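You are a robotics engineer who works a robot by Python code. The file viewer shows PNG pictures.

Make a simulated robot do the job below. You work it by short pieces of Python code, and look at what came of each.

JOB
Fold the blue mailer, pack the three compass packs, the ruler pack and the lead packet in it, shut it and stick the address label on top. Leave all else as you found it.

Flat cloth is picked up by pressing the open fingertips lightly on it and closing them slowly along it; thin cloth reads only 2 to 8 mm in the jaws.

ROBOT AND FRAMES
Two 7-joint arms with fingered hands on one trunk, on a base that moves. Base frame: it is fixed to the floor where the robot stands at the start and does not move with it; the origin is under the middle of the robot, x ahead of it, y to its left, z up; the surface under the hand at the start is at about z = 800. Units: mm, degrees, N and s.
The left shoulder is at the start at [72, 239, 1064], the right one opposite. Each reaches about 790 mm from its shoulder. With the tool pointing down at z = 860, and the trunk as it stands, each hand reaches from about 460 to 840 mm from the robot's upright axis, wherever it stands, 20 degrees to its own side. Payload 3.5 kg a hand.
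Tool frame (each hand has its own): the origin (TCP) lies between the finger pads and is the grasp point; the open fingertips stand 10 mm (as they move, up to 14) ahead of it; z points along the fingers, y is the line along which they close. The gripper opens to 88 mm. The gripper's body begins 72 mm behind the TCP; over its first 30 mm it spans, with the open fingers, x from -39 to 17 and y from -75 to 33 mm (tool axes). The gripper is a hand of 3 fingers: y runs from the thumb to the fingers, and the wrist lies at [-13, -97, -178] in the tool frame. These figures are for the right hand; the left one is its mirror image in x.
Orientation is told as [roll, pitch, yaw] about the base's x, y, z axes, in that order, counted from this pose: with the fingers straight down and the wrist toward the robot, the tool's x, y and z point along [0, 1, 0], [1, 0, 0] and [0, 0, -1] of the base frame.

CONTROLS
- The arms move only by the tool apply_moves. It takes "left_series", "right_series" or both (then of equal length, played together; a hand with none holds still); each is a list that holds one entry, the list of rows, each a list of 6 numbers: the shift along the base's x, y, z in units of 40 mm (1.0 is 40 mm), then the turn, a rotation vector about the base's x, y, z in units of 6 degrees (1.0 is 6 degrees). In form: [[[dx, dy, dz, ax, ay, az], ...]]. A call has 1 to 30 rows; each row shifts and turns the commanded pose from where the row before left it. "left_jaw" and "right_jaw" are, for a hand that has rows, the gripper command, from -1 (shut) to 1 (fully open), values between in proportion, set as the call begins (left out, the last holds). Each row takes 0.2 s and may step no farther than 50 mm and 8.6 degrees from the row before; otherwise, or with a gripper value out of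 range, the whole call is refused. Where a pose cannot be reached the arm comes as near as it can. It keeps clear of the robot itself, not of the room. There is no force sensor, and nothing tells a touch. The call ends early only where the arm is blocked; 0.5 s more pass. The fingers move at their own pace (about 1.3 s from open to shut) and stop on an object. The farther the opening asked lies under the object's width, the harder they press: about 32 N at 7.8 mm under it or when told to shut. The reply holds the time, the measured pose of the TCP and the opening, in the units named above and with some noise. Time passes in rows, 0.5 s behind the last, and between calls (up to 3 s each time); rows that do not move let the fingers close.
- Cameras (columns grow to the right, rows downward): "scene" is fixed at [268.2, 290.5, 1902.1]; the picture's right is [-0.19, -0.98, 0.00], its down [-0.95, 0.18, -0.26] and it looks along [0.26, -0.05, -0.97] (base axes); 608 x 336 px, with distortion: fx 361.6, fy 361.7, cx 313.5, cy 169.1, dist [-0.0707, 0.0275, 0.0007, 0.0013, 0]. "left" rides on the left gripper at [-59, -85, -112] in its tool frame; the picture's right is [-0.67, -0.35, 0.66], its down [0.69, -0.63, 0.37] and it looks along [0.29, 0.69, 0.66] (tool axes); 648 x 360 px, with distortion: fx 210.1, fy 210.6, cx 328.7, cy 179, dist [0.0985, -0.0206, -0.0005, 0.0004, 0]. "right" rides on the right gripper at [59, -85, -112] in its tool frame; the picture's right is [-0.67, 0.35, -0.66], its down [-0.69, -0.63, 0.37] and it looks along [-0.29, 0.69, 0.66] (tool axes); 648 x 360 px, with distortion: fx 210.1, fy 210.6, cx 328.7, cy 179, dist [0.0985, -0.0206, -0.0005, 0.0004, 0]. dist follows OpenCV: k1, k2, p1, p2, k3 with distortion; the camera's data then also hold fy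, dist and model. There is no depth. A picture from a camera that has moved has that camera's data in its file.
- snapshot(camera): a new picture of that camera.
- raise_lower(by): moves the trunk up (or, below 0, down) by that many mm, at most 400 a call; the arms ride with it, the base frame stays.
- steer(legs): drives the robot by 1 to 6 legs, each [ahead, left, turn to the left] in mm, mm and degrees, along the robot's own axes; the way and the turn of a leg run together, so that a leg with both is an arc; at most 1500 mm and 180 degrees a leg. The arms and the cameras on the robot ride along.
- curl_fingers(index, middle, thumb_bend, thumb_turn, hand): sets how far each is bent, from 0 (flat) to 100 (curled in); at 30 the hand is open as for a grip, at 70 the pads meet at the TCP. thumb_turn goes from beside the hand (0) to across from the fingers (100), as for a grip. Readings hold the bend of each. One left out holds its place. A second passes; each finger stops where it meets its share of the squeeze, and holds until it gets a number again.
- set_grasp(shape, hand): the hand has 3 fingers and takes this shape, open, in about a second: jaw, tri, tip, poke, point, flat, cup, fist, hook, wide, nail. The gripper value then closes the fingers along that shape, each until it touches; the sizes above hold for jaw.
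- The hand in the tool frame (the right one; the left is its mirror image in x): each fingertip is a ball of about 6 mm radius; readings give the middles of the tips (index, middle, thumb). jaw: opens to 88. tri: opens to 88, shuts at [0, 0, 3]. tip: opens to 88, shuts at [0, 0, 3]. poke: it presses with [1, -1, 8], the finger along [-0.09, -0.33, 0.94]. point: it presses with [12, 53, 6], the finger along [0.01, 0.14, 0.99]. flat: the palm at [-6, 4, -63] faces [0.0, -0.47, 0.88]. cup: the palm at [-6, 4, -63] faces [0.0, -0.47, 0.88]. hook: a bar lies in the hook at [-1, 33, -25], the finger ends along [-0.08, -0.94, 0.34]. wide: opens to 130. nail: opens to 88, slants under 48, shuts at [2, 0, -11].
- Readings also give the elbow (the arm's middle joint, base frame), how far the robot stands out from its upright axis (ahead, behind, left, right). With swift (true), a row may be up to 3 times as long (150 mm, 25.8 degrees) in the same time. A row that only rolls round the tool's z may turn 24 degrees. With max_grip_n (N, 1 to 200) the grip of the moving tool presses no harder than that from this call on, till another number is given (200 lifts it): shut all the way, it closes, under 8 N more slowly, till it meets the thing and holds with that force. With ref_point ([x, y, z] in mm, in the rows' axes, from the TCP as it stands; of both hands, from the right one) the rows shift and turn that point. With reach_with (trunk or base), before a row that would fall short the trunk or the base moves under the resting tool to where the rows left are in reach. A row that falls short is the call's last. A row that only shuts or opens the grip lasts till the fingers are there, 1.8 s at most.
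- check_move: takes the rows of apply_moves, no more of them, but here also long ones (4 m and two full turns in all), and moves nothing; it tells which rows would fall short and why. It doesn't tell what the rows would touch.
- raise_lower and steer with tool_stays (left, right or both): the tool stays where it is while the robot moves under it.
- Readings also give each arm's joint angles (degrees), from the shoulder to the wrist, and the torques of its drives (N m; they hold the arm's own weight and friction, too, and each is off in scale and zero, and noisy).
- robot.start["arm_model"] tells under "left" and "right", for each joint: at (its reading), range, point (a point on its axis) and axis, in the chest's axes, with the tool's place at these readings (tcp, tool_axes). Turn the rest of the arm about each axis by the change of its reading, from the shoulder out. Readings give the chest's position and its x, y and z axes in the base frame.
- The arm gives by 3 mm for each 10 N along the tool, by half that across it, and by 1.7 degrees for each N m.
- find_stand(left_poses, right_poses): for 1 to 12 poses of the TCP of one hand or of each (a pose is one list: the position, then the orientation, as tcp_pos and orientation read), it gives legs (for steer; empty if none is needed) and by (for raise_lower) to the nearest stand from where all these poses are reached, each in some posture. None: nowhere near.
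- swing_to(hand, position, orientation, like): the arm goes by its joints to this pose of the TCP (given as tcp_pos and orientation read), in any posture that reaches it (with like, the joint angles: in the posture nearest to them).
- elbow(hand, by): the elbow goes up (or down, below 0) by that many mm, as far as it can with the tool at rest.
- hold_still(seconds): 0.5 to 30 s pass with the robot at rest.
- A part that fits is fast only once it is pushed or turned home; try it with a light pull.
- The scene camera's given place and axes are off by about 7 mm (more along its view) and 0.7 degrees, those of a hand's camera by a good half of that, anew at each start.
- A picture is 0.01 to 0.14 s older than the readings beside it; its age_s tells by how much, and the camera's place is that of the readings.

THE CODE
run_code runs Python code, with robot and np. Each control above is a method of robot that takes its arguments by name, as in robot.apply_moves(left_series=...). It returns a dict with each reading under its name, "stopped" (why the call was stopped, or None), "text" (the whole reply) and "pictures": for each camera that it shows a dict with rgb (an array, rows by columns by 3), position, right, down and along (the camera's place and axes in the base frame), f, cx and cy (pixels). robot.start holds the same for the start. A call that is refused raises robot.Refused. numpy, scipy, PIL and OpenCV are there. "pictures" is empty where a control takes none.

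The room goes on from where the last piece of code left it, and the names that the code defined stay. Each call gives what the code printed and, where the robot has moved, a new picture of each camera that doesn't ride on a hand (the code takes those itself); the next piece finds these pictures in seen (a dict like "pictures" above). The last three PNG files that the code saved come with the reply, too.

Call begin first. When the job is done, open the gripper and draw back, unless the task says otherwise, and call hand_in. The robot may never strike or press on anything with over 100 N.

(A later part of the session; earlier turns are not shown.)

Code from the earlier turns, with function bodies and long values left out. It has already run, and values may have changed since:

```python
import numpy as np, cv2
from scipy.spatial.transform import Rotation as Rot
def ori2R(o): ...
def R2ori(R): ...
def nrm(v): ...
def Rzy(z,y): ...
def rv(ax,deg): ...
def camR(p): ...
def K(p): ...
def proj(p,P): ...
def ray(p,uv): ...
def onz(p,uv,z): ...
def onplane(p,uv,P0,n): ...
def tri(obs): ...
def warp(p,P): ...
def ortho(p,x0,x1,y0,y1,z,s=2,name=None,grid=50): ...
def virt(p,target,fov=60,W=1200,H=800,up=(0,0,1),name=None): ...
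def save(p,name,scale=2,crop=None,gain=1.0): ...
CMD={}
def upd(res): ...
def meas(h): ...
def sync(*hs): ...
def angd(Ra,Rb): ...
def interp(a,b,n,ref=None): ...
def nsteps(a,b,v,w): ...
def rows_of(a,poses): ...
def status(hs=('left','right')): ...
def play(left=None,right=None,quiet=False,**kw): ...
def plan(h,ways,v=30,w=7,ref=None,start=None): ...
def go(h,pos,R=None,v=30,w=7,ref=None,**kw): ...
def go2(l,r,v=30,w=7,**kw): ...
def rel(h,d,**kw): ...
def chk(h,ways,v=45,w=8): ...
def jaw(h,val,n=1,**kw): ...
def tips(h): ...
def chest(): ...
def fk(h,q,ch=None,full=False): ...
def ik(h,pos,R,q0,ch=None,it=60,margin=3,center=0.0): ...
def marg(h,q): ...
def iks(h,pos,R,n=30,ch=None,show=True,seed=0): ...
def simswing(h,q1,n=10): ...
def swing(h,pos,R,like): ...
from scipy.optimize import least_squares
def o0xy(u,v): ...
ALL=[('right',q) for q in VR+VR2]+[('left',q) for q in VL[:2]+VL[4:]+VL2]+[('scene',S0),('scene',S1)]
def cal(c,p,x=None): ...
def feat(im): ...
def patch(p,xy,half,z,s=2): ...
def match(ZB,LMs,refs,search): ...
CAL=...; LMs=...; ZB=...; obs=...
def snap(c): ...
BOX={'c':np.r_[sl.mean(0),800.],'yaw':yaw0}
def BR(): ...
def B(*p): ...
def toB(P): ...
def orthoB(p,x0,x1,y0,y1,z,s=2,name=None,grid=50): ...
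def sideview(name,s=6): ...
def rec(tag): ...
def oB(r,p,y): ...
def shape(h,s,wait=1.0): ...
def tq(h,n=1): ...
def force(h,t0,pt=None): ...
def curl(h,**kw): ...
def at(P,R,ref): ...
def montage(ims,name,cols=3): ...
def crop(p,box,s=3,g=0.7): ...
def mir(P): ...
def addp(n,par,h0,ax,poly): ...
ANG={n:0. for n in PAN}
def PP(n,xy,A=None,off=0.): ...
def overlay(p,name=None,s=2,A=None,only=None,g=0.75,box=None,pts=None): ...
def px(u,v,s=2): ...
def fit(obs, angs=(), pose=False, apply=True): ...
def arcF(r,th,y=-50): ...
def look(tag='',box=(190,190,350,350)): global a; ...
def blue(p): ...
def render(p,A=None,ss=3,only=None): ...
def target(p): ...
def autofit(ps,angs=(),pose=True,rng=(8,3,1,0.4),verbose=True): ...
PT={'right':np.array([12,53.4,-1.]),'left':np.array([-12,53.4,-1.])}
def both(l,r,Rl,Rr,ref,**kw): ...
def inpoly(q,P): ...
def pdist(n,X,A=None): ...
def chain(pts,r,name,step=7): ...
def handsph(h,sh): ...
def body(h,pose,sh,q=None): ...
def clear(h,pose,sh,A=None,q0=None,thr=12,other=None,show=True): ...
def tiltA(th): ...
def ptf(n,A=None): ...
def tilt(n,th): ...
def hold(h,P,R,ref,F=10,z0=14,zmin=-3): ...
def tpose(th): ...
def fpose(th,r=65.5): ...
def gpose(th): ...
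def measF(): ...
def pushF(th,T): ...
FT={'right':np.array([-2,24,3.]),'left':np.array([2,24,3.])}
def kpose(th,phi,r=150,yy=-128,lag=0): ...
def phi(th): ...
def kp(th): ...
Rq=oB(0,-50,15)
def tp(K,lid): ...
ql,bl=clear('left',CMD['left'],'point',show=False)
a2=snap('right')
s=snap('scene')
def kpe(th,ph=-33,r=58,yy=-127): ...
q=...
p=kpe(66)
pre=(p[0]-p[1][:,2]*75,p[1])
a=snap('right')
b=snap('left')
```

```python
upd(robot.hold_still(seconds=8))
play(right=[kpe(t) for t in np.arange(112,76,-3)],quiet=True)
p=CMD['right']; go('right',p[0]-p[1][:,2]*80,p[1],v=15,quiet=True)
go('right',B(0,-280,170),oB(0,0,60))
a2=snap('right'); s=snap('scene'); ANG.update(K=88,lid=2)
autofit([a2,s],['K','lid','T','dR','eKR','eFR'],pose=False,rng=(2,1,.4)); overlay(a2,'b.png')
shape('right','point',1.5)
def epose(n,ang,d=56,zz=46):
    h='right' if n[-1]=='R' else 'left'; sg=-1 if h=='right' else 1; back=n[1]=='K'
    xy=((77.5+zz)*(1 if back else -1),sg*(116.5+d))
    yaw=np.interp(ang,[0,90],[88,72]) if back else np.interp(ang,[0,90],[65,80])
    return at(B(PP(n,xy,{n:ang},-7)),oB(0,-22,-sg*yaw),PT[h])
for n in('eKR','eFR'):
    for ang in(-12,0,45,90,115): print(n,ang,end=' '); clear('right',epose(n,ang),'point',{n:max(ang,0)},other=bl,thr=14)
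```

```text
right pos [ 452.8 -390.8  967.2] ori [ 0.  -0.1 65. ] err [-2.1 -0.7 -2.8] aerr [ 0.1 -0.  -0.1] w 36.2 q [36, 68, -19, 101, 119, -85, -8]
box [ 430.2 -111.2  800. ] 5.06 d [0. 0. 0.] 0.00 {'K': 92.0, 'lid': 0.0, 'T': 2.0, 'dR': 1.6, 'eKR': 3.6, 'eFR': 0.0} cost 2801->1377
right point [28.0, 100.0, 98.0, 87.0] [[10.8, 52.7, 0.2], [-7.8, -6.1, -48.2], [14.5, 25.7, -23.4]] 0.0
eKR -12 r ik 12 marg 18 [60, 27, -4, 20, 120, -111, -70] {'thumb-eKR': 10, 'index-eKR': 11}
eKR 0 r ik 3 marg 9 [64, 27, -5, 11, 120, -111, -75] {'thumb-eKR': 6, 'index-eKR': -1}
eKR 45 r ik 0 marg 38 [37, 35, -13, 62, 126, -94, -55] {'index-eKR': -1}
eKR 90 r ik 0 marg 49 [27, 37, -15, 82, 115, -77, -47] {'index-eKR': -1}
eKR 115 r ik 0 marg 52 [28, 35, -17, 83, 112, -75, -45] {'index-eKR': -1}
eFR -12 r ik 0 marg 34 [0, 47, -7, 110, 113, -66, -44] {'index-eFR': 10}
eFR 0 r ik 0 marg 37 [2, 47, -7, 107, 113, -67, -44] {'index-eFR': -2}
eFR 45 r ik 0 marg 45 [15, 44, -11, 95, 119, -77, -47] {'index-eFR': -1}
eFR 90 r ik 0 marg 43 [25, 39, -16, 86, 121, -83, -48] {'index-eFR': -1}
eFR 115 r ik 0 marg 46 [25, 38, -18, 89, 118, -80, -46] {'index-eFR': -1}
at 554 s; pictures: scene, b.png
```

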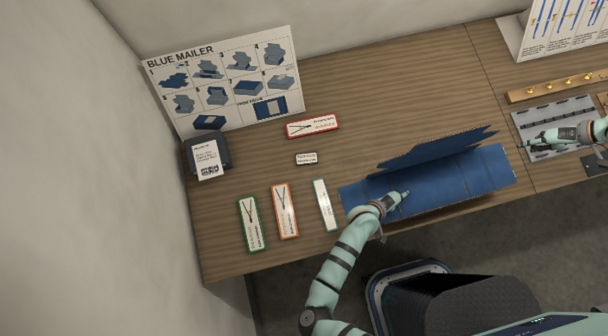

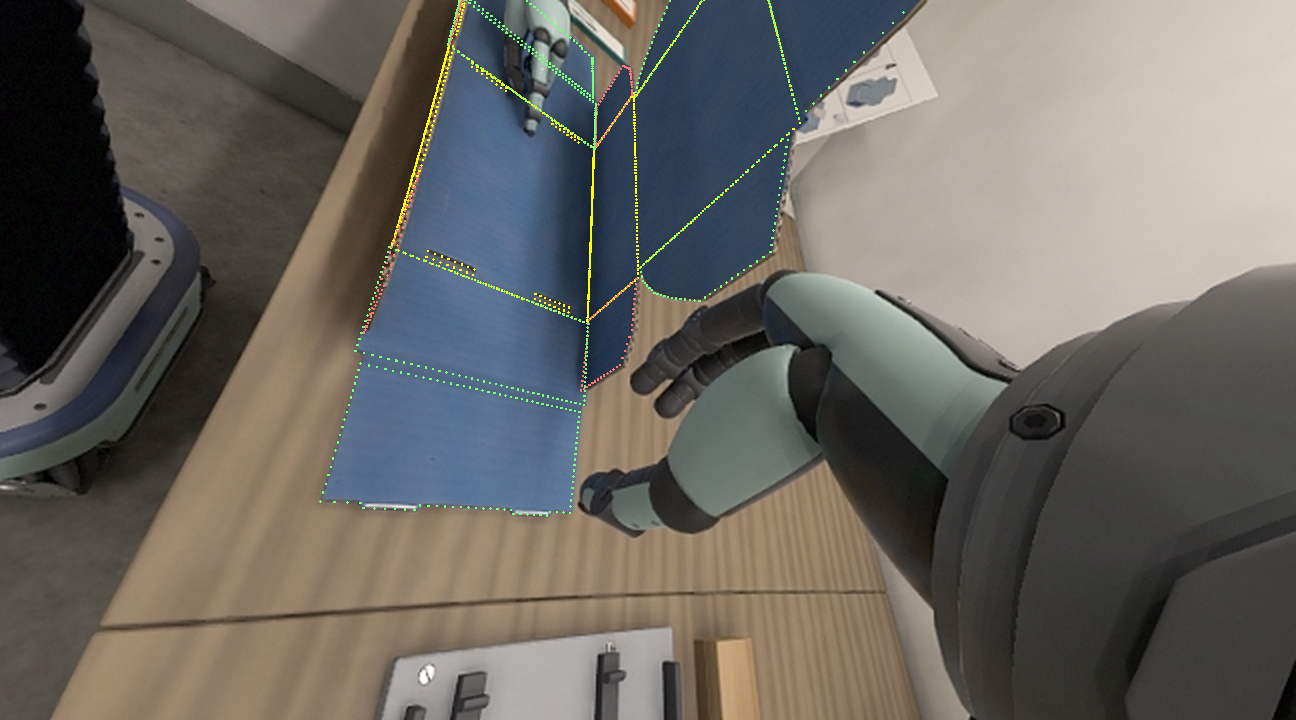

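```python
def epose(n,ang,d=57,zz=46):
    h='right' if n[-1]=='R' else 'left'; sg=-1 if h=='right' else 1; back=n[1]=='K'
    xy=((77.5+zz)*(1 if back else -1),sg*(116.5+d))
    yaw=np.interp(ang,[0,90],[88,72]) if back else np.interp(ang,[0,90],[65,80])
    tl=np.interp(ang,[0,60],[-22,0]) if back else 0
    return at(B(PP(n,xy,{n:ang},-7)),BR()@rv([0,1,0],tl)@ori2R([0,-22,-sg*yaw]),PT[h])
for ang in(-14,0,20,45): print(ang,end=' '); clear('right',epose('eKR',ang),'point',{'eKR':max(ang,3)},other=bl,thr=14)
def kin(th): return at(B(PP('K',(77.5+62,-95),{'K':th},7.5)),oB(0,-5,35),PT['right'])
clear('right',kin(105),'point',other=bl,thr=14); clear('right',kin(86),'point',{'K':86},other=bl,thr=14);
```

```text
-14 r ik 0 marg 39 [48, 29, -5, 41, 122, -97, -86] {'thumb-eKR': 12, 'index-eKR': 10}
0 r ik 0 marg 41 [44, 31, -6, 48, 123, -97, -84] {'thumb-eKR': 7, 'index-eKR': -3}
20 r ik 0 marg 40 [39, 33, -8, 56, 124, -95, -73] {'thumb-eKR': 10, 'index-eKR': -1}
45 r ik 0 marg 40 [34, 35, -11, 66, 124, -91, -60] {'index-eKR': -1}
r ik 0 marg 37 [34, 44, -34, 107, 63, -70, 32] {'index-K': 11, 'index-lid': 13}
r ik 0 marg 41 [37, 43, -34, 103, 65, -70, 30] {'index-K': -2, 'index-lid': 0, 'index-eKR': 14, 'index-dR': 7}
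at 554 s; pictures: none, as the robot has not moved
```

```python
p=kin(108); go('right',p[0]+[-10,-20,70],p[1],quiet=True); go('right',*p,v=15,quiet=True)
go('right',*kin(87),v=4); upd(robot.hold_still(seconds=8)); go('right',*p,v=10,quiet=True)
go('right',p[0]+[-10,-20,70],p[1],quiet=True)
ANG['K']=89.5
p=epose('eKR',-14); pre=(p[0]+BR()@[0,-45,15],p[1])
go('right',B(0,-290,130),oB(0,-15,70),quiet=True)
a2=snap('right'); overlay(a2,'c.png')
go('right',*pre,quiet=True); go('right',*p,v=12)
def foldear(n,top=114,T=12):
    h='right' if n[-1]=='R' else 'left'
    play(**{h:[epose(n,t) for t in np.arange(-12,top+1,3.)]}); upd(robot.hold_still(seconds=T))
    a=snap(h); play(**{h:[epose(n,t) for t in np.arange(top-4,66,-6.)]},quiet=True)
    return a,snap(h)
a1,a=foldear('eKR')
overlay(a1,'a.png',A={'eKR':112}); ANG['eKR']=88; overlay(a,'b.png');
```

```text
right pos [ 477.3 -243.   855.2] ori [ 0.  -5.  40.3] err [-1.3 -0.3 -2.3] aerr [ 0.  -0.   0.2] w 0.0 q [36, 44, -35, 104, 65, -69, 30]
right pos [ 564.1 -321.   828.2] ori [-23.5 -21.4 101.6] err [-0.9 -1.3 -2.9] aerr [ 0.3  0.2 -0.2] w 0.0 q [48, 33, -14, 42, 129, -93, -88]
right pos [ 460.7 -259.4  823.9] ori [  0.  -22.4  77.1] err [-1.9 -0.3 -2.5] aerr [ 0.4 -0.1  0. ] w 0.0 q [29, 39, -22, 84, 115, -70, -47]
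at 596 s; pictures: scene, c.png, a.png, b.png
```

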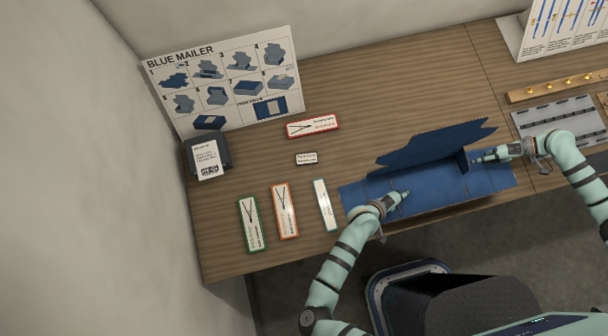

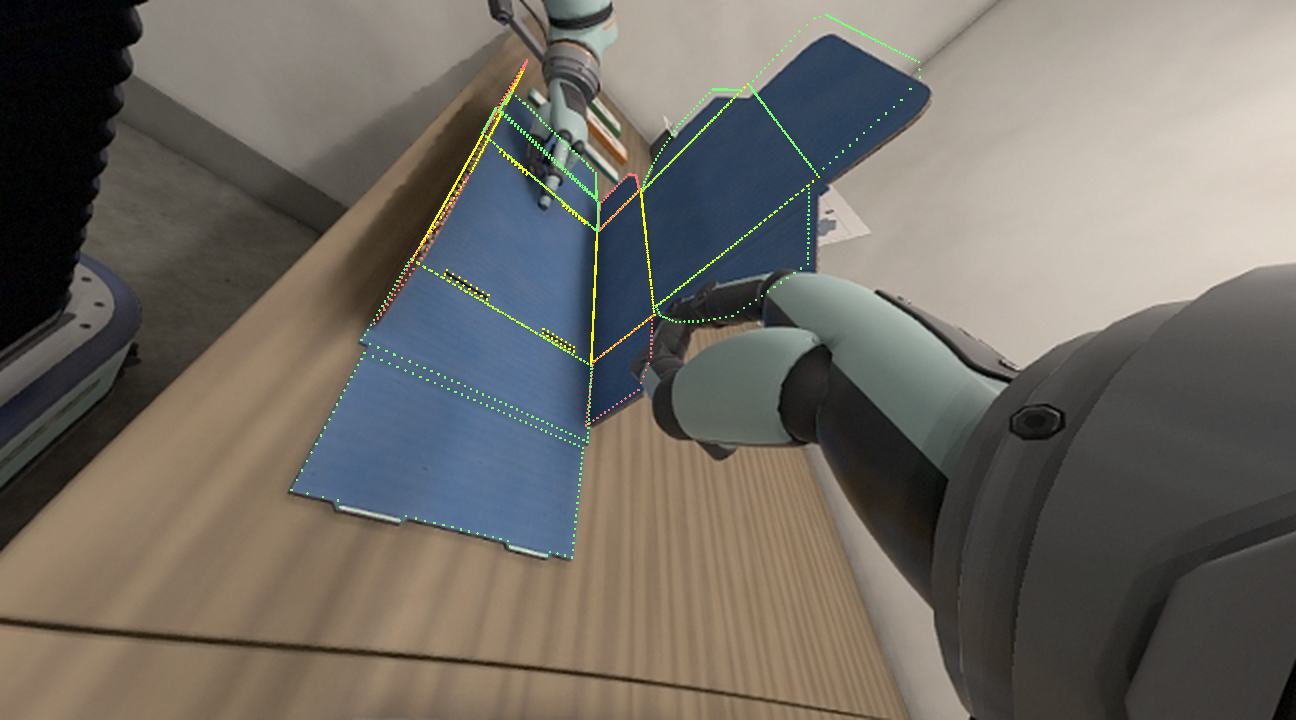

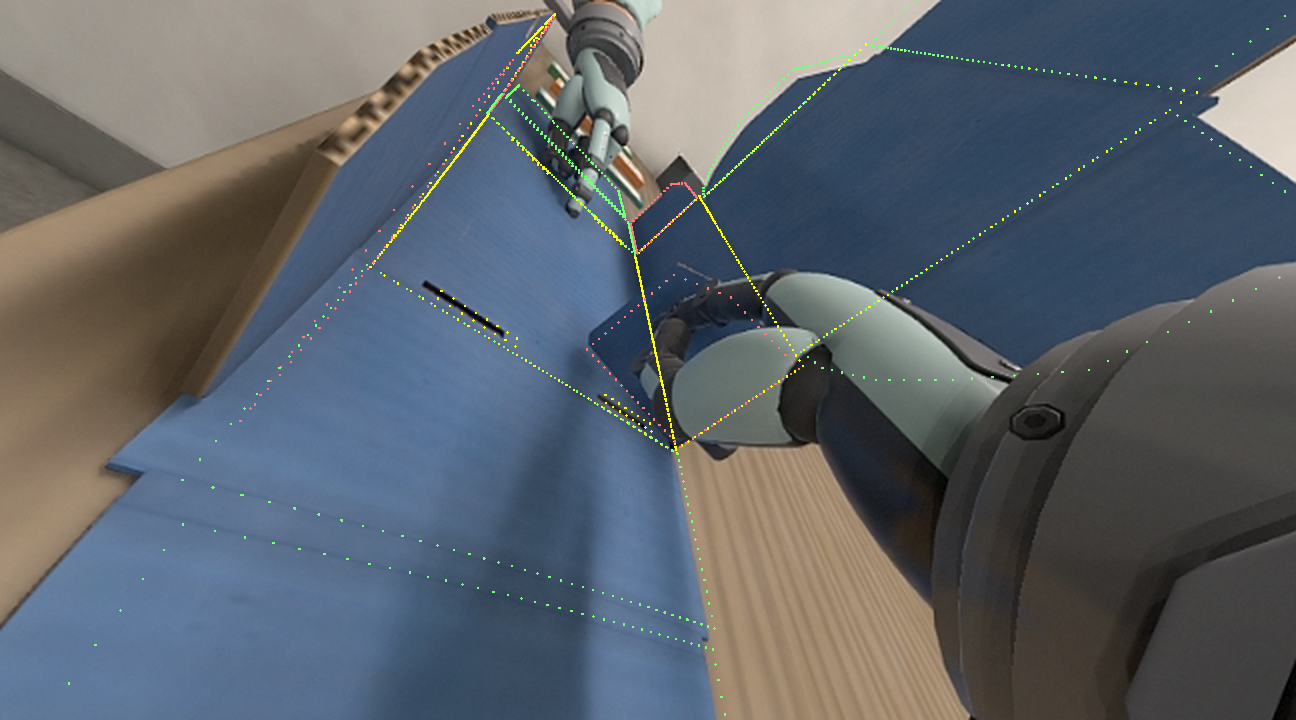

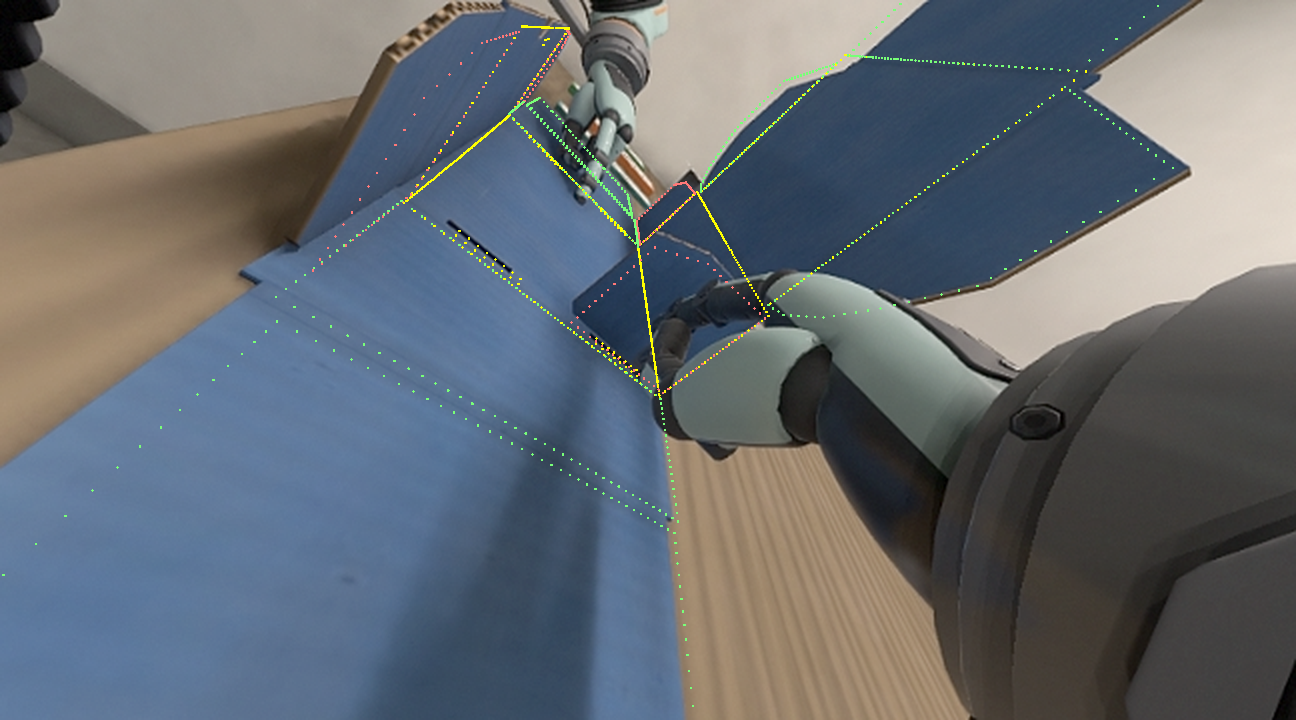

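```python
CL=[('right',a1),('right',a)]
p=epose('eFR',-16); pre=(p[0]+BR()@[0,-45,15],p[1])
go('right',CMD['right'][0]+BR()@[0,-80,45],quiet=True)
go('right',pre[0]+[0,0,30],pre[1],quiet=True); go('right',*pre,quiet=True); go('right',*p,v=12)
a0=snap('right')
a1,a=foldear('eFR',113)
ANG['K']=87; overlay(a0,'c.png'); overlay(a1,'a.png',A={'eFR':112}); ANG['eFR']=88; overlay(a,'b.png');
```

```text
right pos [ 336.7 -339.7  823.3] ori [  0.  -21.9  70. ] err [-1.8 -0.6 -1.8] aerr [-0.1  0.  -0.1] w 80.6 q [-1, 50, -9, 111, 114, -62, -46]
right pos [ 421.3 -267.5  826.4] ori [  0.  -22.2  84.7] err [-2.3 -2.1 -1.4] aerr [ 0.2 -0.  -0.4] w 0.1 q [26, 42, -22, 89, 121, -75, -49]
at 625 s; pictures: scene, c.png, a.png, b.png
```

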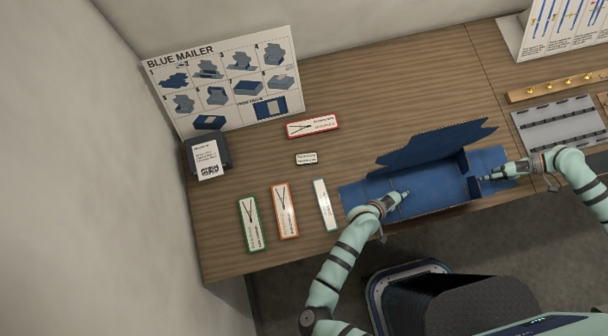

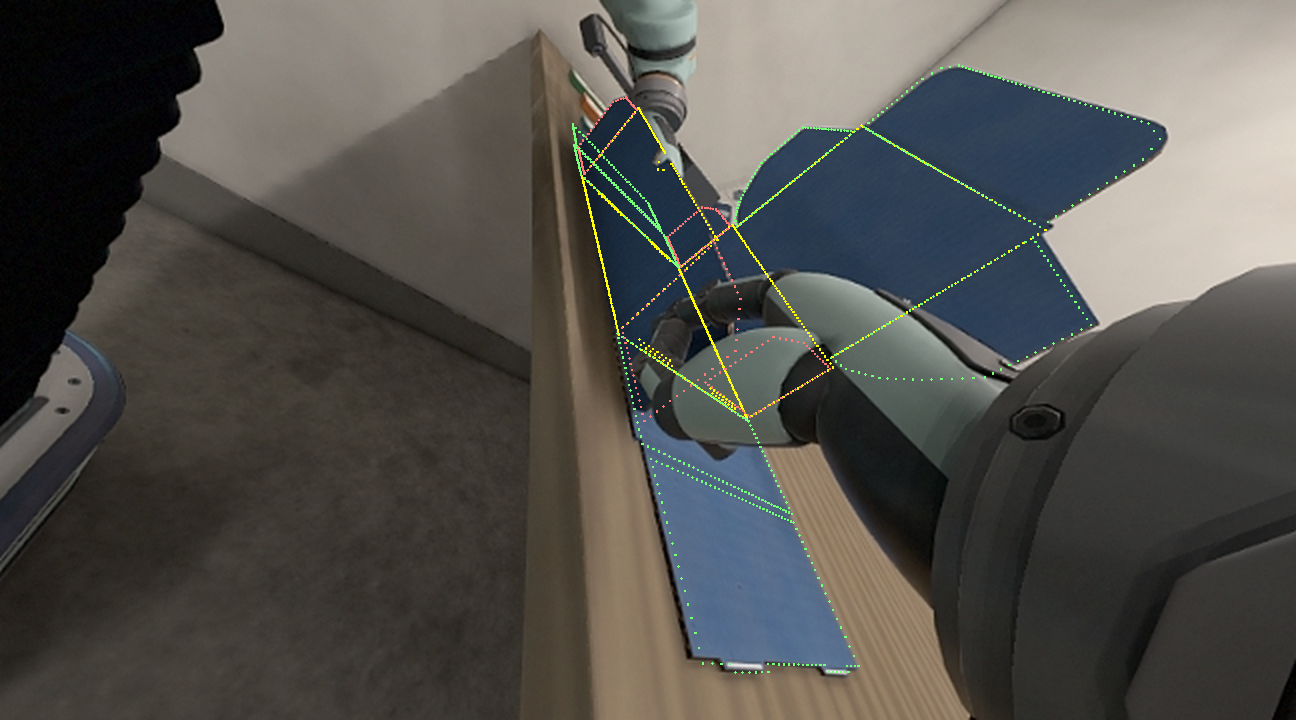

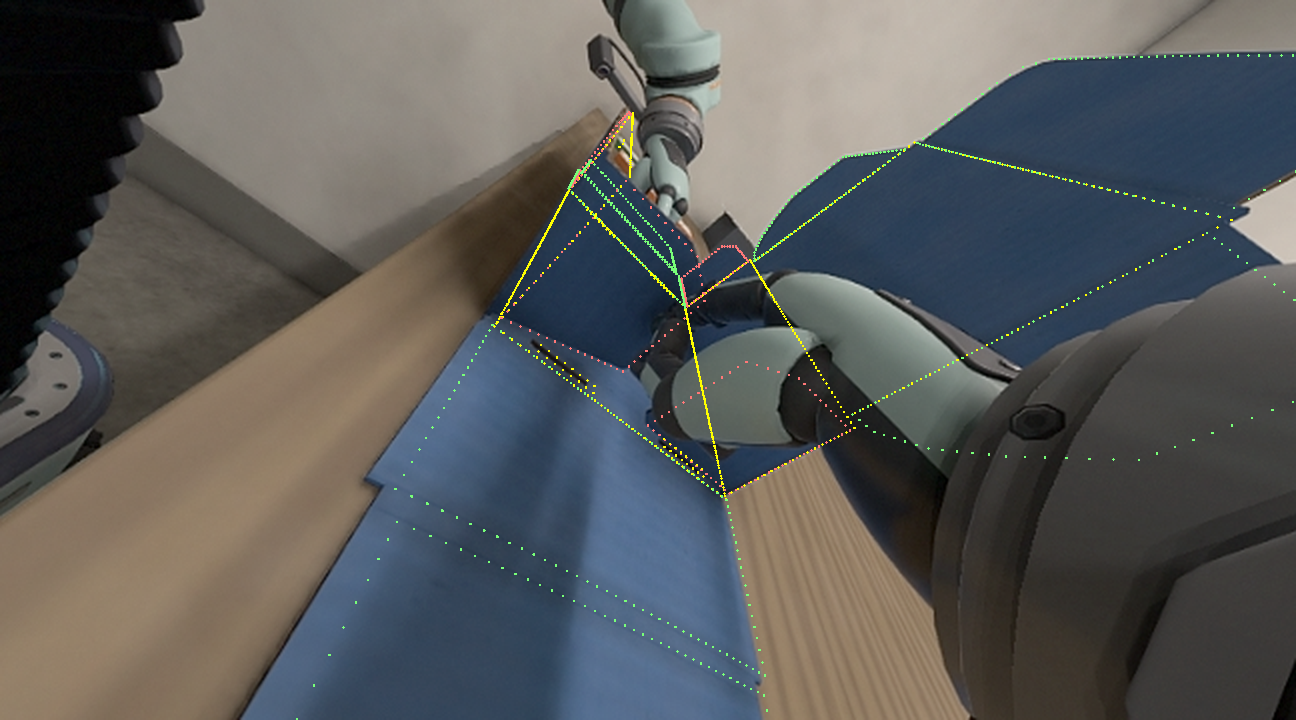

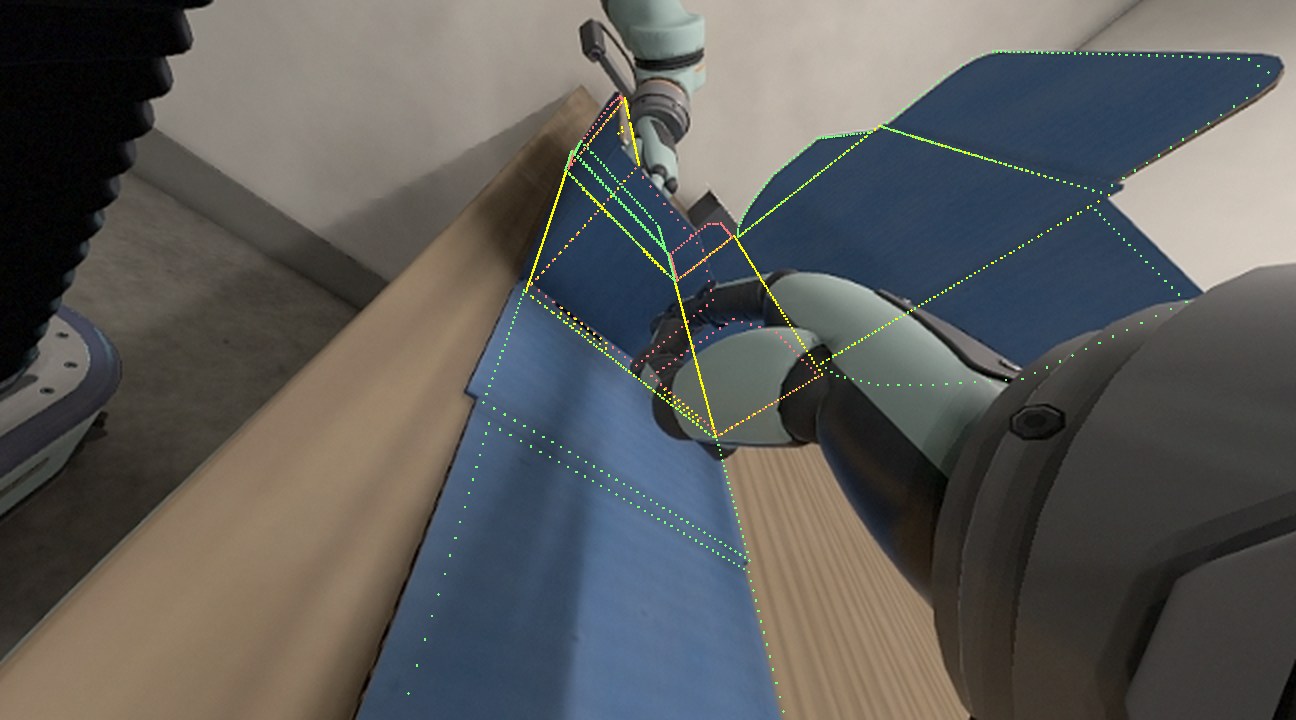

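```python
def uncal(c,q):
    x=CAL[c]; M2=np.array([q['right'],q['down'],q['along']]); M=Rot.from_rotvec(np.radians(x[3:6])).as_matrix().T@M2
    p=dict(q); p['position']=q['position']-M.T@x[:3]; p['right'],p['down'],p['along']=M; return p
cl=[(CL[0][1],[('SR',(-78.5,-199.5),(107,467)),('base',(-41,-113),(463,308)),('SR',(78,-199.5),(705,638))]),
(CL[1][1],[('SR',(-78.5,-199.5),(240,273)),('base',(-41,-113),(480,245)),('SR',(78,-199.5),(668,520))]),
(a0,[('IR',(-71.5,-284),(690,657)),('IR',(71,-284),(857,666)),('SR',(-78.5,-199.5),(634,436))]),
(a1,[('SR',(-78.5,-199.5),(364,479)),('SR',(78,-199.5),(757,684)),('base',(-41,-113),(560,361))]),
(a,[('SR',(-78.5,-199.5),(465,392)),('SR',(78,-199.5),(746,562))]),
(a2,[('IR',(-71.5,-284),(290,490)),('IR',(71,-284),(573,558)),('SR',(-78.5,-199.5),(360,340)),('base',(-41,-113),(465,285)),('base',(41,-113),(558,340))])]
cl=[(uncal('right',p),o) for p,o in cl]
def calf(c,p,x):
    q=cal(c,p,x[:6]); q['f']=p['f']*(1+x[6]/100); q['fy']=p['fy']*(1+x[6]/100); return q
b0=dict(BOX)
for fs in (0.01,2):
    def resid(x,show=False):
        C={'left':x[0:7],'right':x[7:14],'scene':x[14:21]}; z=x[21]; P=x[26:].reshape(-1,2)
        pcs=[calf(c,p,C[c]) for c,p in ALL]
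        r=[proj(pcs[i],np.r_[P[j],z])-uv for i,j,uv in obs]
        BOX['c']=b0['c']+[x[22],x[23],z-801.7]; BOX['yaw']=b0['yaw']+x[24]
        r2=[proj(calf('right',p,C['right']),B(PP(n,xy,{'SR':x[25]})))-np.array(px(*uv)) for p,o in cl for n,xy,uv in o]
        BOX.update(b0)
        if show: print(np.array(r2).round(1).tolist(),np.sqrt(np.mean(np.square(r))))
        pr=np.r_[x[0:3]/4,x[3:6]/.4,x[7:10]/4,x[10:13]/.4,x[14:17]/7,x[17:20]/.7,x[[6,13,20]]/fs,x[25]/2]
        return np.nan_to_num(np.r_[np.ravel(r)/0.6,np.ravel(r2)/1.0,pr,(P-LMs).ravel()/100])
    x0=np.r_[CAL['left'],0,CAL['right'],0,CAL['scene'],0,ZB,0,0,0,0,LMs.ravel()]
    sol=least_squares(resid,x0,loss='soft_l1',max_nfev=25); x=sol.x; resid(x,True)
    print(fs,sol.cost,'L',x[0:7].round(2).tolist(),'R',x[7:14].round(2).tolist(),'S',x[14:21].round(2).tolist(),'z',x[21],'box',x[22:26])
```

```text
[[7.0, -0.1], [0.5, 3.0], [0.5, -2.2], [-0.5, 2.5], [-1.6, 3.4], [0.6, 0.4], [0.5, 4.5], [0.3, 3.2], [-0.4, 2.0], [0.5, -1.0], [0.3, -2.6], [-1.8, 1.7], [-0.4, 0.1], [-1.0, -0.6], [-12.1, -2.4], [-5.7, 0.5], [-6.8, -2.9], [-3.0, -1.3], [-2.6, -0.3]] 0.48745472344103796
0.01 172.74002165631336 L [2.11, 4.87, -2.58, 0.14, -0.09, -0.32, -0.0] R [4.94, 2.18, -7.65, -0.26, 0.14, -0.16, -0.0] S [-0.67, 1.56, -27.26, 0.45, 0.13, 0.12, -0.0] z 801.7250715376834 box [-4.  -2.1 -0.7  0.2]
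[[4.9, -0.1], [1.0, 2.8], [0.7, -2.2], [-0.9, 2.2], [-1.0, 3.4], [0.8, 0.4], [0.4, 4.4], [0.1, 2.8], [-0.3, 1.7], [0.2, -0.8], [0.6, -2.4], [-1.3, 1.7], [-0.2, 0.0], [-0.9, -0.8], [-11.7, -2.8], [-5.5, 0.1], [-6.0, -3.1], [-2.2, -1.3], [-2.1, -0.4]] 0.4869070464782355
2 163.2213692734141 L [1.94, 4.01, -0.9, 0.31, -0.1, -0.27, -0.89] R [5.41, 2.13, -5.57, -0.25, 0.18, -0.13, -0.86] S [1.95, -0.65, -2.56, 0.59, 0.28, 0.19, -2.29] z 801.9996025997281 box [-3.1 -1.4 -0.8  0.2]
at 625 s; pictures: none, as the robot has not moved
```

```python
cl=cl[:-1]; fs=2
sol=least_squares(resid,x,loss='soft_l1',max_nfev=25); x=sol.x; resid(x,True)
print('L',x[0:7].round(2).tolist(),'R',x[7:14].round(2).tolist(),'S',x[14:21].round(2).tolist(),'z',x[21],'box',x[22:26])
CALF={'left':x[0:7].copy(),'right':x[7:14].copy(),'scene':x[14:21].copy()}
def snap(c): return calf(c,robot.snapshot(camera=c)['pictures'][c],CALF[c])
BOX['c']=b0['c']+[x[22],x[23],0]; BOX['yaw']=b0['yaw']+x[24]; print(BOX)
go('right',CMD['right'][0]+BR()@[0,-60,70],quiet=True)
go('right',B(0,-230,190),oB(0,15,70))
a2=snap('right'); s=snap('scene'); b=snap('left')
autofit([a2,s],['K','lid','T','dR','F'],pose=True,rng=(2,1,.4)); overlay(a2,'b.png'); overlay(b,'a.png');
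```

```text
[[2.8, -0.9], [0.6, 2.7], [0.6, -1.3], [-2.3, 1.0], [-1.4, 3.1], [0.6, 0.7], [0.0, 4.3], [0.2, 3.5], [-0.6, 1.4], [-0.6, -1.6], [0.5, -1.8], [-1.6, 1.5], [-0.8, -0.7], [-1.0, -0.4]] 0.4834411851290429
L [2.15, 3.96, -0.44, 0.31, -0.1, -0.29, -0.91] R [4.43, 1.84, -5.91, -0.2, 0.07, -0.12, -0.68] S [2.13, -0.24, -2.49, 0.57, 0.28, 0.17, -2.21] z 801.7232793919079 box [-3.4 -1.7 -1.1  0.3]
{'c': array([ 426.8, -112.9,  800. ]), 'yaw': np.float64(4.011195176721687)}
right pos [ 441.2 -343.3  988.3] ori [-0.2 15.  73.7] err [-1.7 -0.9 -1.7] aerr [-0.1 -0.2 -0.3] w 0.1 q [58, 67, -39, 103, 122, -98, 4]
box [ 426.4 -112.5  800. ] 4.01 d [-0.4  0.4  0. ] 0.00 {'K': 87.0, 'lid': 0.0, 'T': 0.8, 'dR': 0.6, 'F': np.float64(86.0)} cost 1036->718
at 628 s; pictures: scene, b.png, a.png
```

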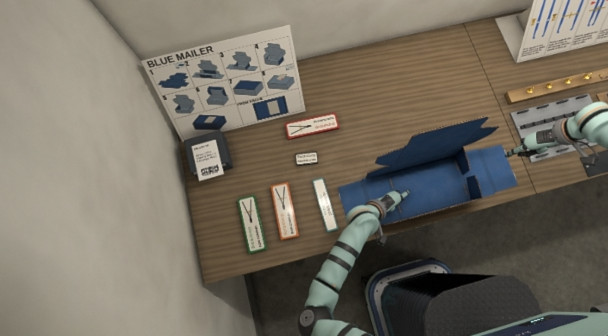

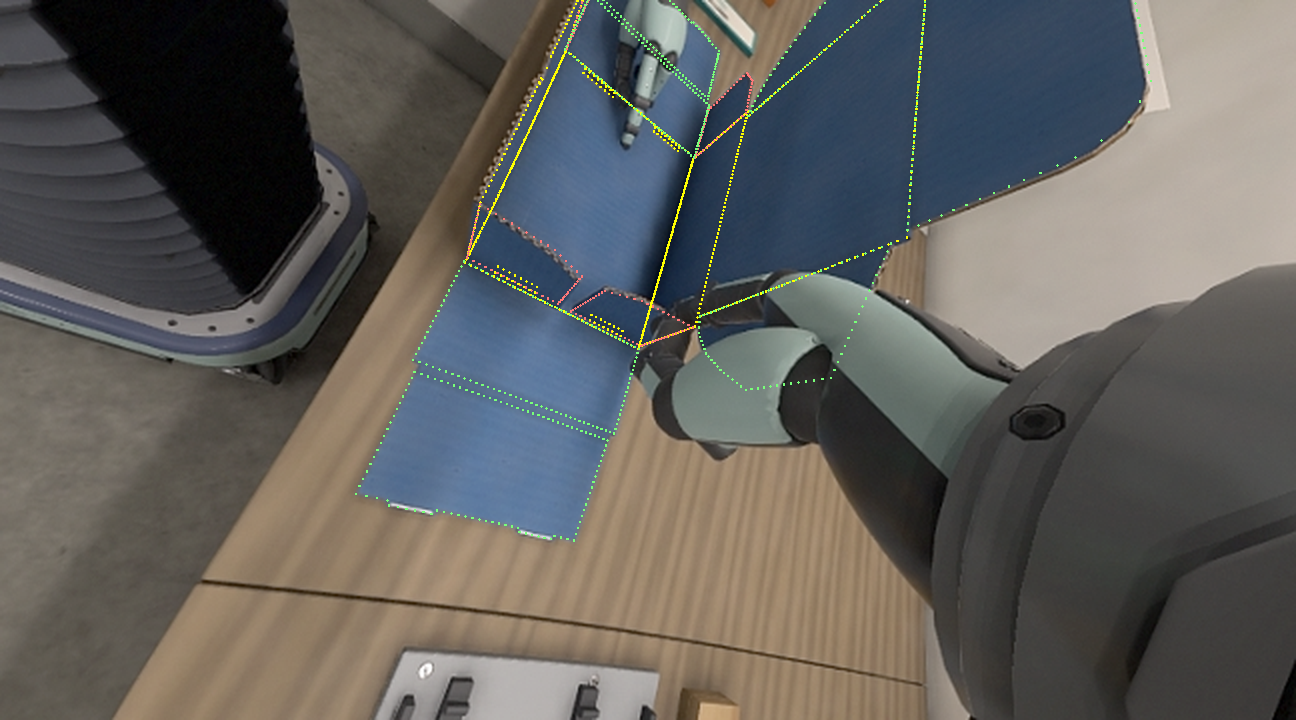

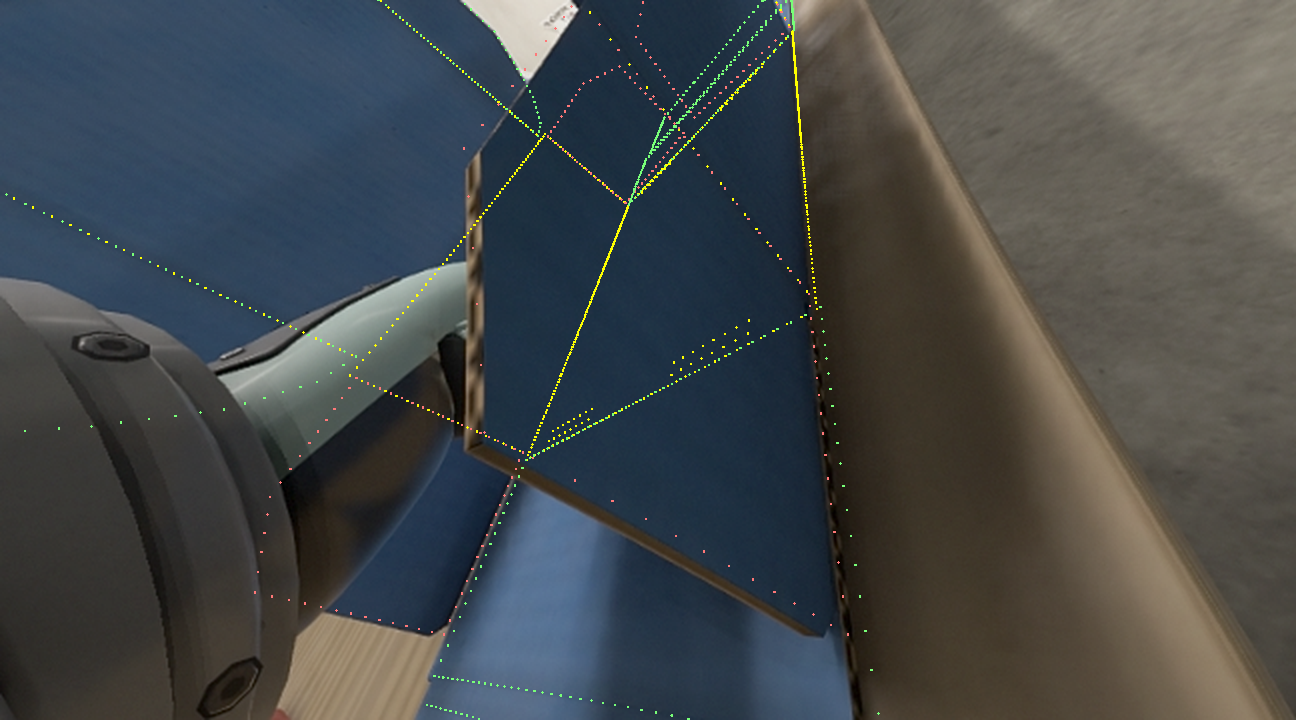

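```python
ANG.update(F=87,K=87,T=0,dR=1)
Rr=oB(0,15,60); HP=(0,-20)
_,bl=clear('left',CMD['left'],'point',show=False)
_,br=clear('right',at(B(HP+(8,)),Rr,PT['right']),'point',other=bl,thr=20)
q=None
for n in('eKL','eFL'):
    for ang in(-14,0,45,90,115): print(n,ang,end=' '); q,_=clear('left',epose(n,ang),'point',{n:max(ang,0)},other=br,thr=14,q0=q)
```

```text
r ik 0 marg 47 [52, 39, -55, 97, 83, -83, 24] {'index-base': -2, 'index-table': 0}
eKL -14 l ik 0 marg 35 [46, 34, -20, 50, 129, -83, -87] {'thumb-eKL': 9, 'index-eKL': 5}
eKL 0 l ik 0 marg 41 [41, 32, -12, 56, 123, -87, -82] {'thumb-eKL': 7, 'index-eKL': -6}
eKL 45 l ik 0 marg 45 [33, 34, -13, 72, 119, -86, -56] {'index-eKL': -1}
eKL 90 l ik 0 marg 56 [26, 33, -15, 87, 108, -76, -41] {'index-eKL': -1}
eKL 115 l ik 0 marg 53 [27, 30, -16, 87, 104, -75, -39] {'index-eKL': -1}
eFL -14 l ik 0 marg 29 [-2, 39, -6, 115, 103, -68, -37] {'index-eFL': 12}
eFL 0 l ik 0 marg 31 [0, 40, -6, 113, 104, -69, -37] {'index-eFL': -2}
eFL 45 l ik 0 marg 44 [13, 39, -11, 100, 111, -76, -41] {'index-eFL': -1}
eFL 90 l ik 0 marg 50 [23, 35, -15, 91, 114, -82, -43] {'index-eFL': -1}
eFL 115 l ik 0 marg 51 [24, 32, -17, 93, 110, -80, -41] {'index-eFL': -1}
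at 628 s; pictures: none, as the robot has not moved
```

```python
go('right',*at(B(HP+(130,)),Rr,PT['right']),quiet=True); go('right',*at(B(HP+(30,)),Rr,PT['right']),v=20,quiet=True)
hold('right',HP+(0,),Rr,PT['right'],F=10)
rel('left',[0,0,25],v=10,quiet=True); go('left',CMD['left'][0]+BR()@[0,60,90],quiet=True)
go('left',B(0,230,190),oB(0,15,-70))
b=snap('left'); a=snap('right'); autofit([b,a],['eKL','eFL','dL','F'],pose=True,rng=(1,.4)); overlay(b,'c.png')
p=epose('eKL',-16); pre=(p[0]+BR()@[0,45,15],p[1])
go('left',B(20,290,130),oB(0,-15,-75),quiet=True)
go('left',*pre,quiet=True); go('left',*p,v=12)
b1,b=foldear('eKL',113)
overlay(b1,'a.png',A={'eKL':112}); ANG['eKL']=88; overlay(b,'b.png');
```

```text
hold right 5.0 [-1.3 -2.6 13.4] [ -1.1 -22.7   7.2] [31.0, 100.0, 98.0, 87.0]
left pos [411.5 116.6 990.5] ori [  0.   15.  -66.3] err [ 1.2 -0.3  0.5] aerr [ 0.  -0.  -0.3] w 80.8 q [68, 67, -53, 104, 121, -88, 5]
box [ 432.8 -109.1  800. ] 4.61 d [6.4 3.4 0. ] 0.60 {'eKL': 2.4, 'eFL': 0.6, 'dL': 3.8, 'F': 82.6} cost 7276->4453
left pos [535.9 118.2 829.5] ori [ 23.8 -20.8 -92. ] err [ 1.4 -0.5 -0.6] aerr [ 0.3 -0.1  0.2] w 80.8 q [47, 36, -27, 51, 133, -79, -89]
left pos [441.   43.9 829.5] ori [  0.1 -21.9 -67.3] err [ 0.1 -1.2  0.7] aerr [ 0.1 -0.   0.1] w 80.8 q [35, 47, -38, 88, 116, -52, -47]
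at 665 s; pictures: scene, c.png, a.png, b.png
```

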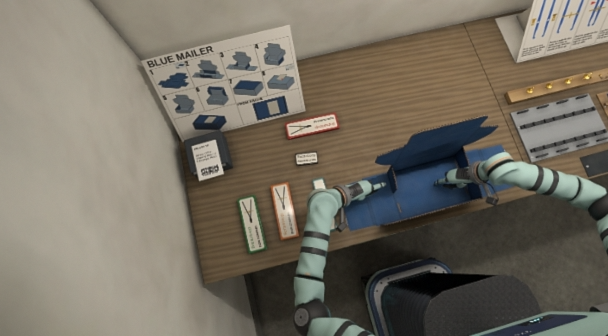

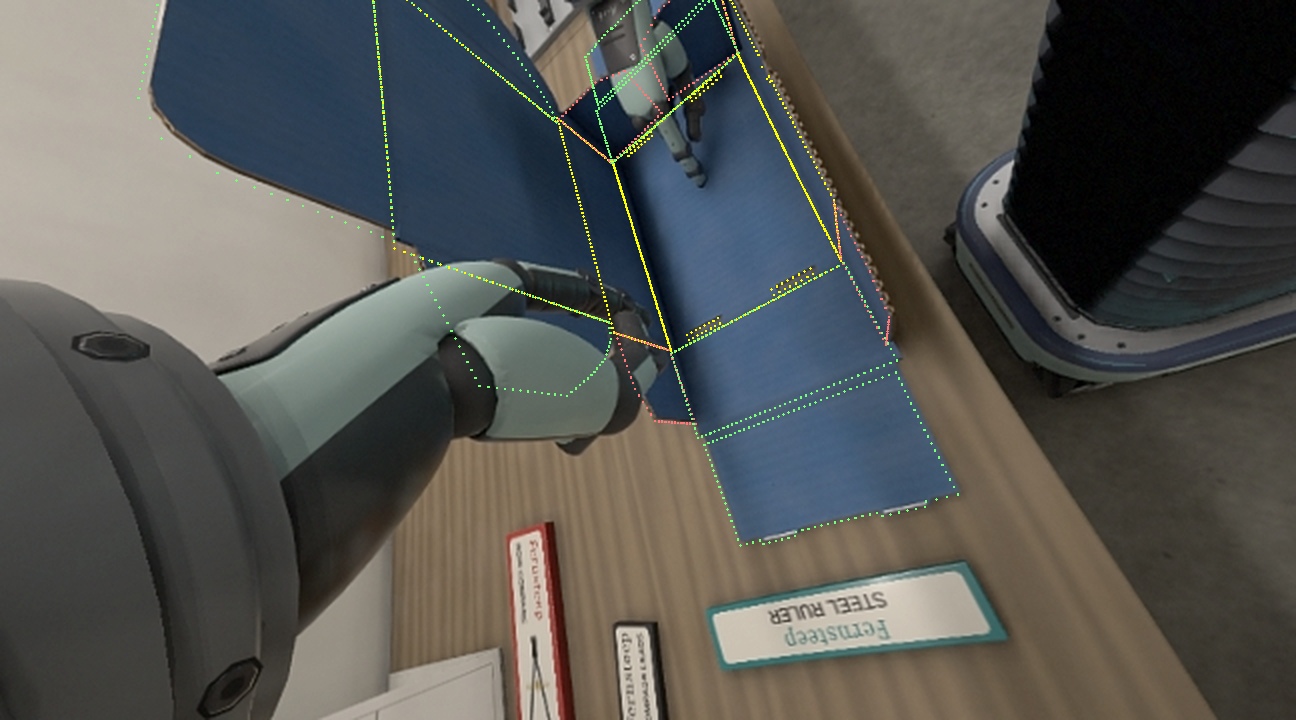

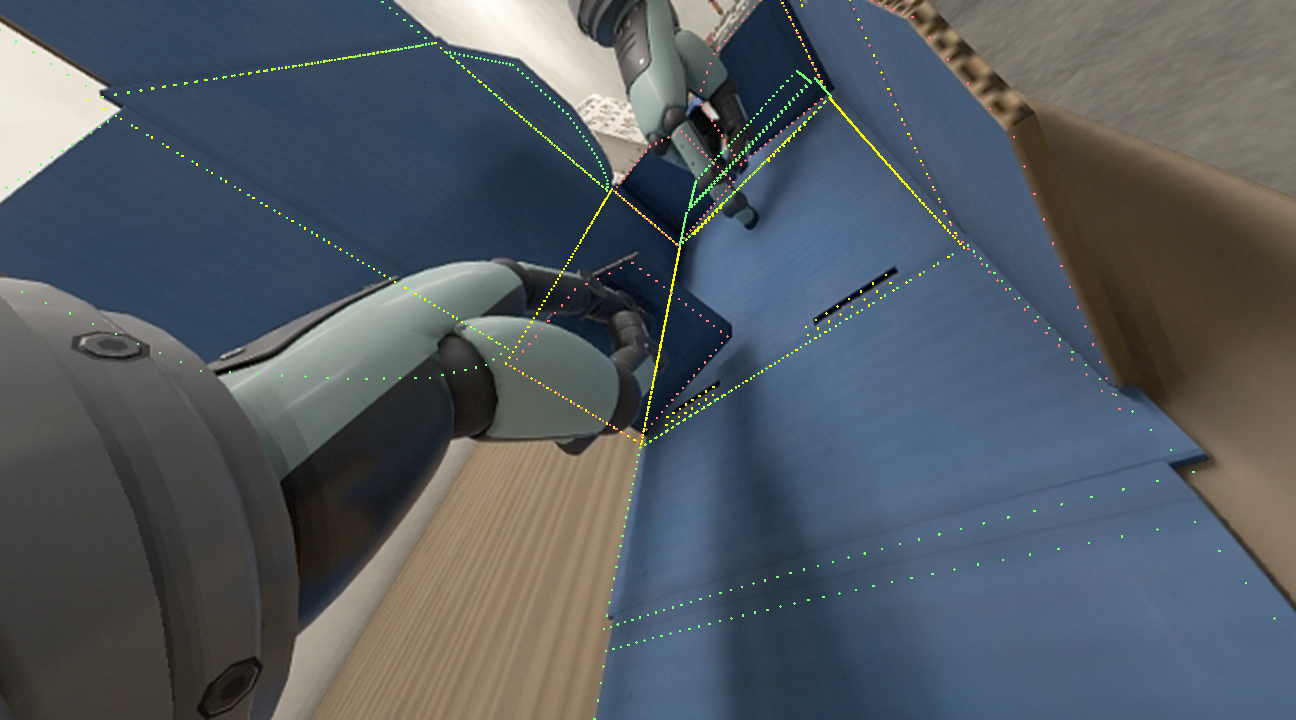

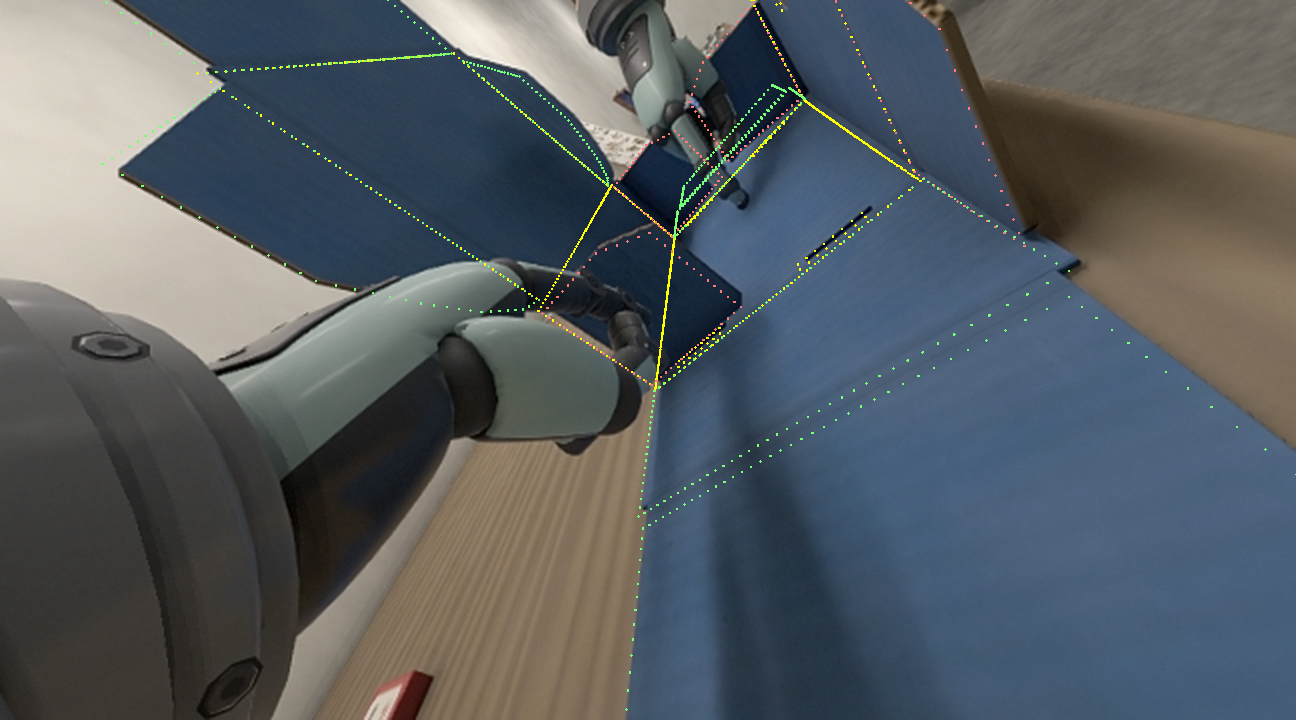

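```python
ANG.update(F=87,dL=2)
fit([(b,'SL',(-78.5,199.5),px(1080,263)),(b,'SL',(78,199.5),px(645,510)),(b,'base',(-41,113),px(839,233)),(b1,'SL',(-78.5,199.5),px(1207,457)),(b1,'SL',(78,199.5),px(610,618)),(b1,'base',(-41,113),px(855,296))],[],pose=True); print(BOX)
p=epose('eFL',-16); pre=(p[0]+BR()@[0,45,15],p[1])
go('left',CMD['left'][0]+BR()@[0,80,45],quiet=True)
go('left',pre[0]+[0,0,30],pre[1],quiet=True); go('left',*pre,quiet=True); go('left',*p,v=12)
b1,b=foldear('eFL',112); ANG['eFL']=88
go('left',CMD['left'][0]+BR()@[0,60,70],quiet=True)
go('left',B(0,230,190),oB(0,15,-70))
b=snap('left'); s=snap('scene'); autofit([b,s],['F','K','lid'],pose=True,rng=(1,.4)); overlay(b,'a.png'); overlay(s,'b.png',s=5,box=(320,90,540,260));
```

```text
{} dpose [-4.7 -2.8 -0.7] res [-0.8 -1.2 -0.8 -1.5 -0.9  1.5  0.9  0.3  0.2 -0.7 -0.4  1.6]
{'c': array([ 428., -112.,  800.]), 'yaw': np.float64(3.9383410512079715)}
left pos [300.5  98.  825.3] ori [  0.1 -21.7 -61.1] err [-0.6 -0.8  0.6] aerr [ 0.3  0.1 -0. ] w 80.8 q [7, 65, -30, 117, 108, -35, -46]
left pos [396.9  38.3 829.8] ori [  0.1 -21.9 -75.9] err [ 0.3 -1.   1. ] aerr [ 0.1 -0.1  0.2] w 80.4 q [33, 50, -39, 94, 121, -56, -51]
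left pos [412.1 117.6 990.2] ori [  0.1  15.2 -66.1] err [-0.1  0.1  0.2] aerr [ 0.2 -0.  -0.1] w 80.6 q [69, 67, -54, 104, 121, -88, 6]
box [ 429.  -112.4  800. ] 4.12 d [ 1.  -0.4  0. ] 0.18 {'F': 84.6, 'K': 87.0, 'lid': 0.0} cost 937->757
at 697 s; pictures: scene, a.png, b.png
```

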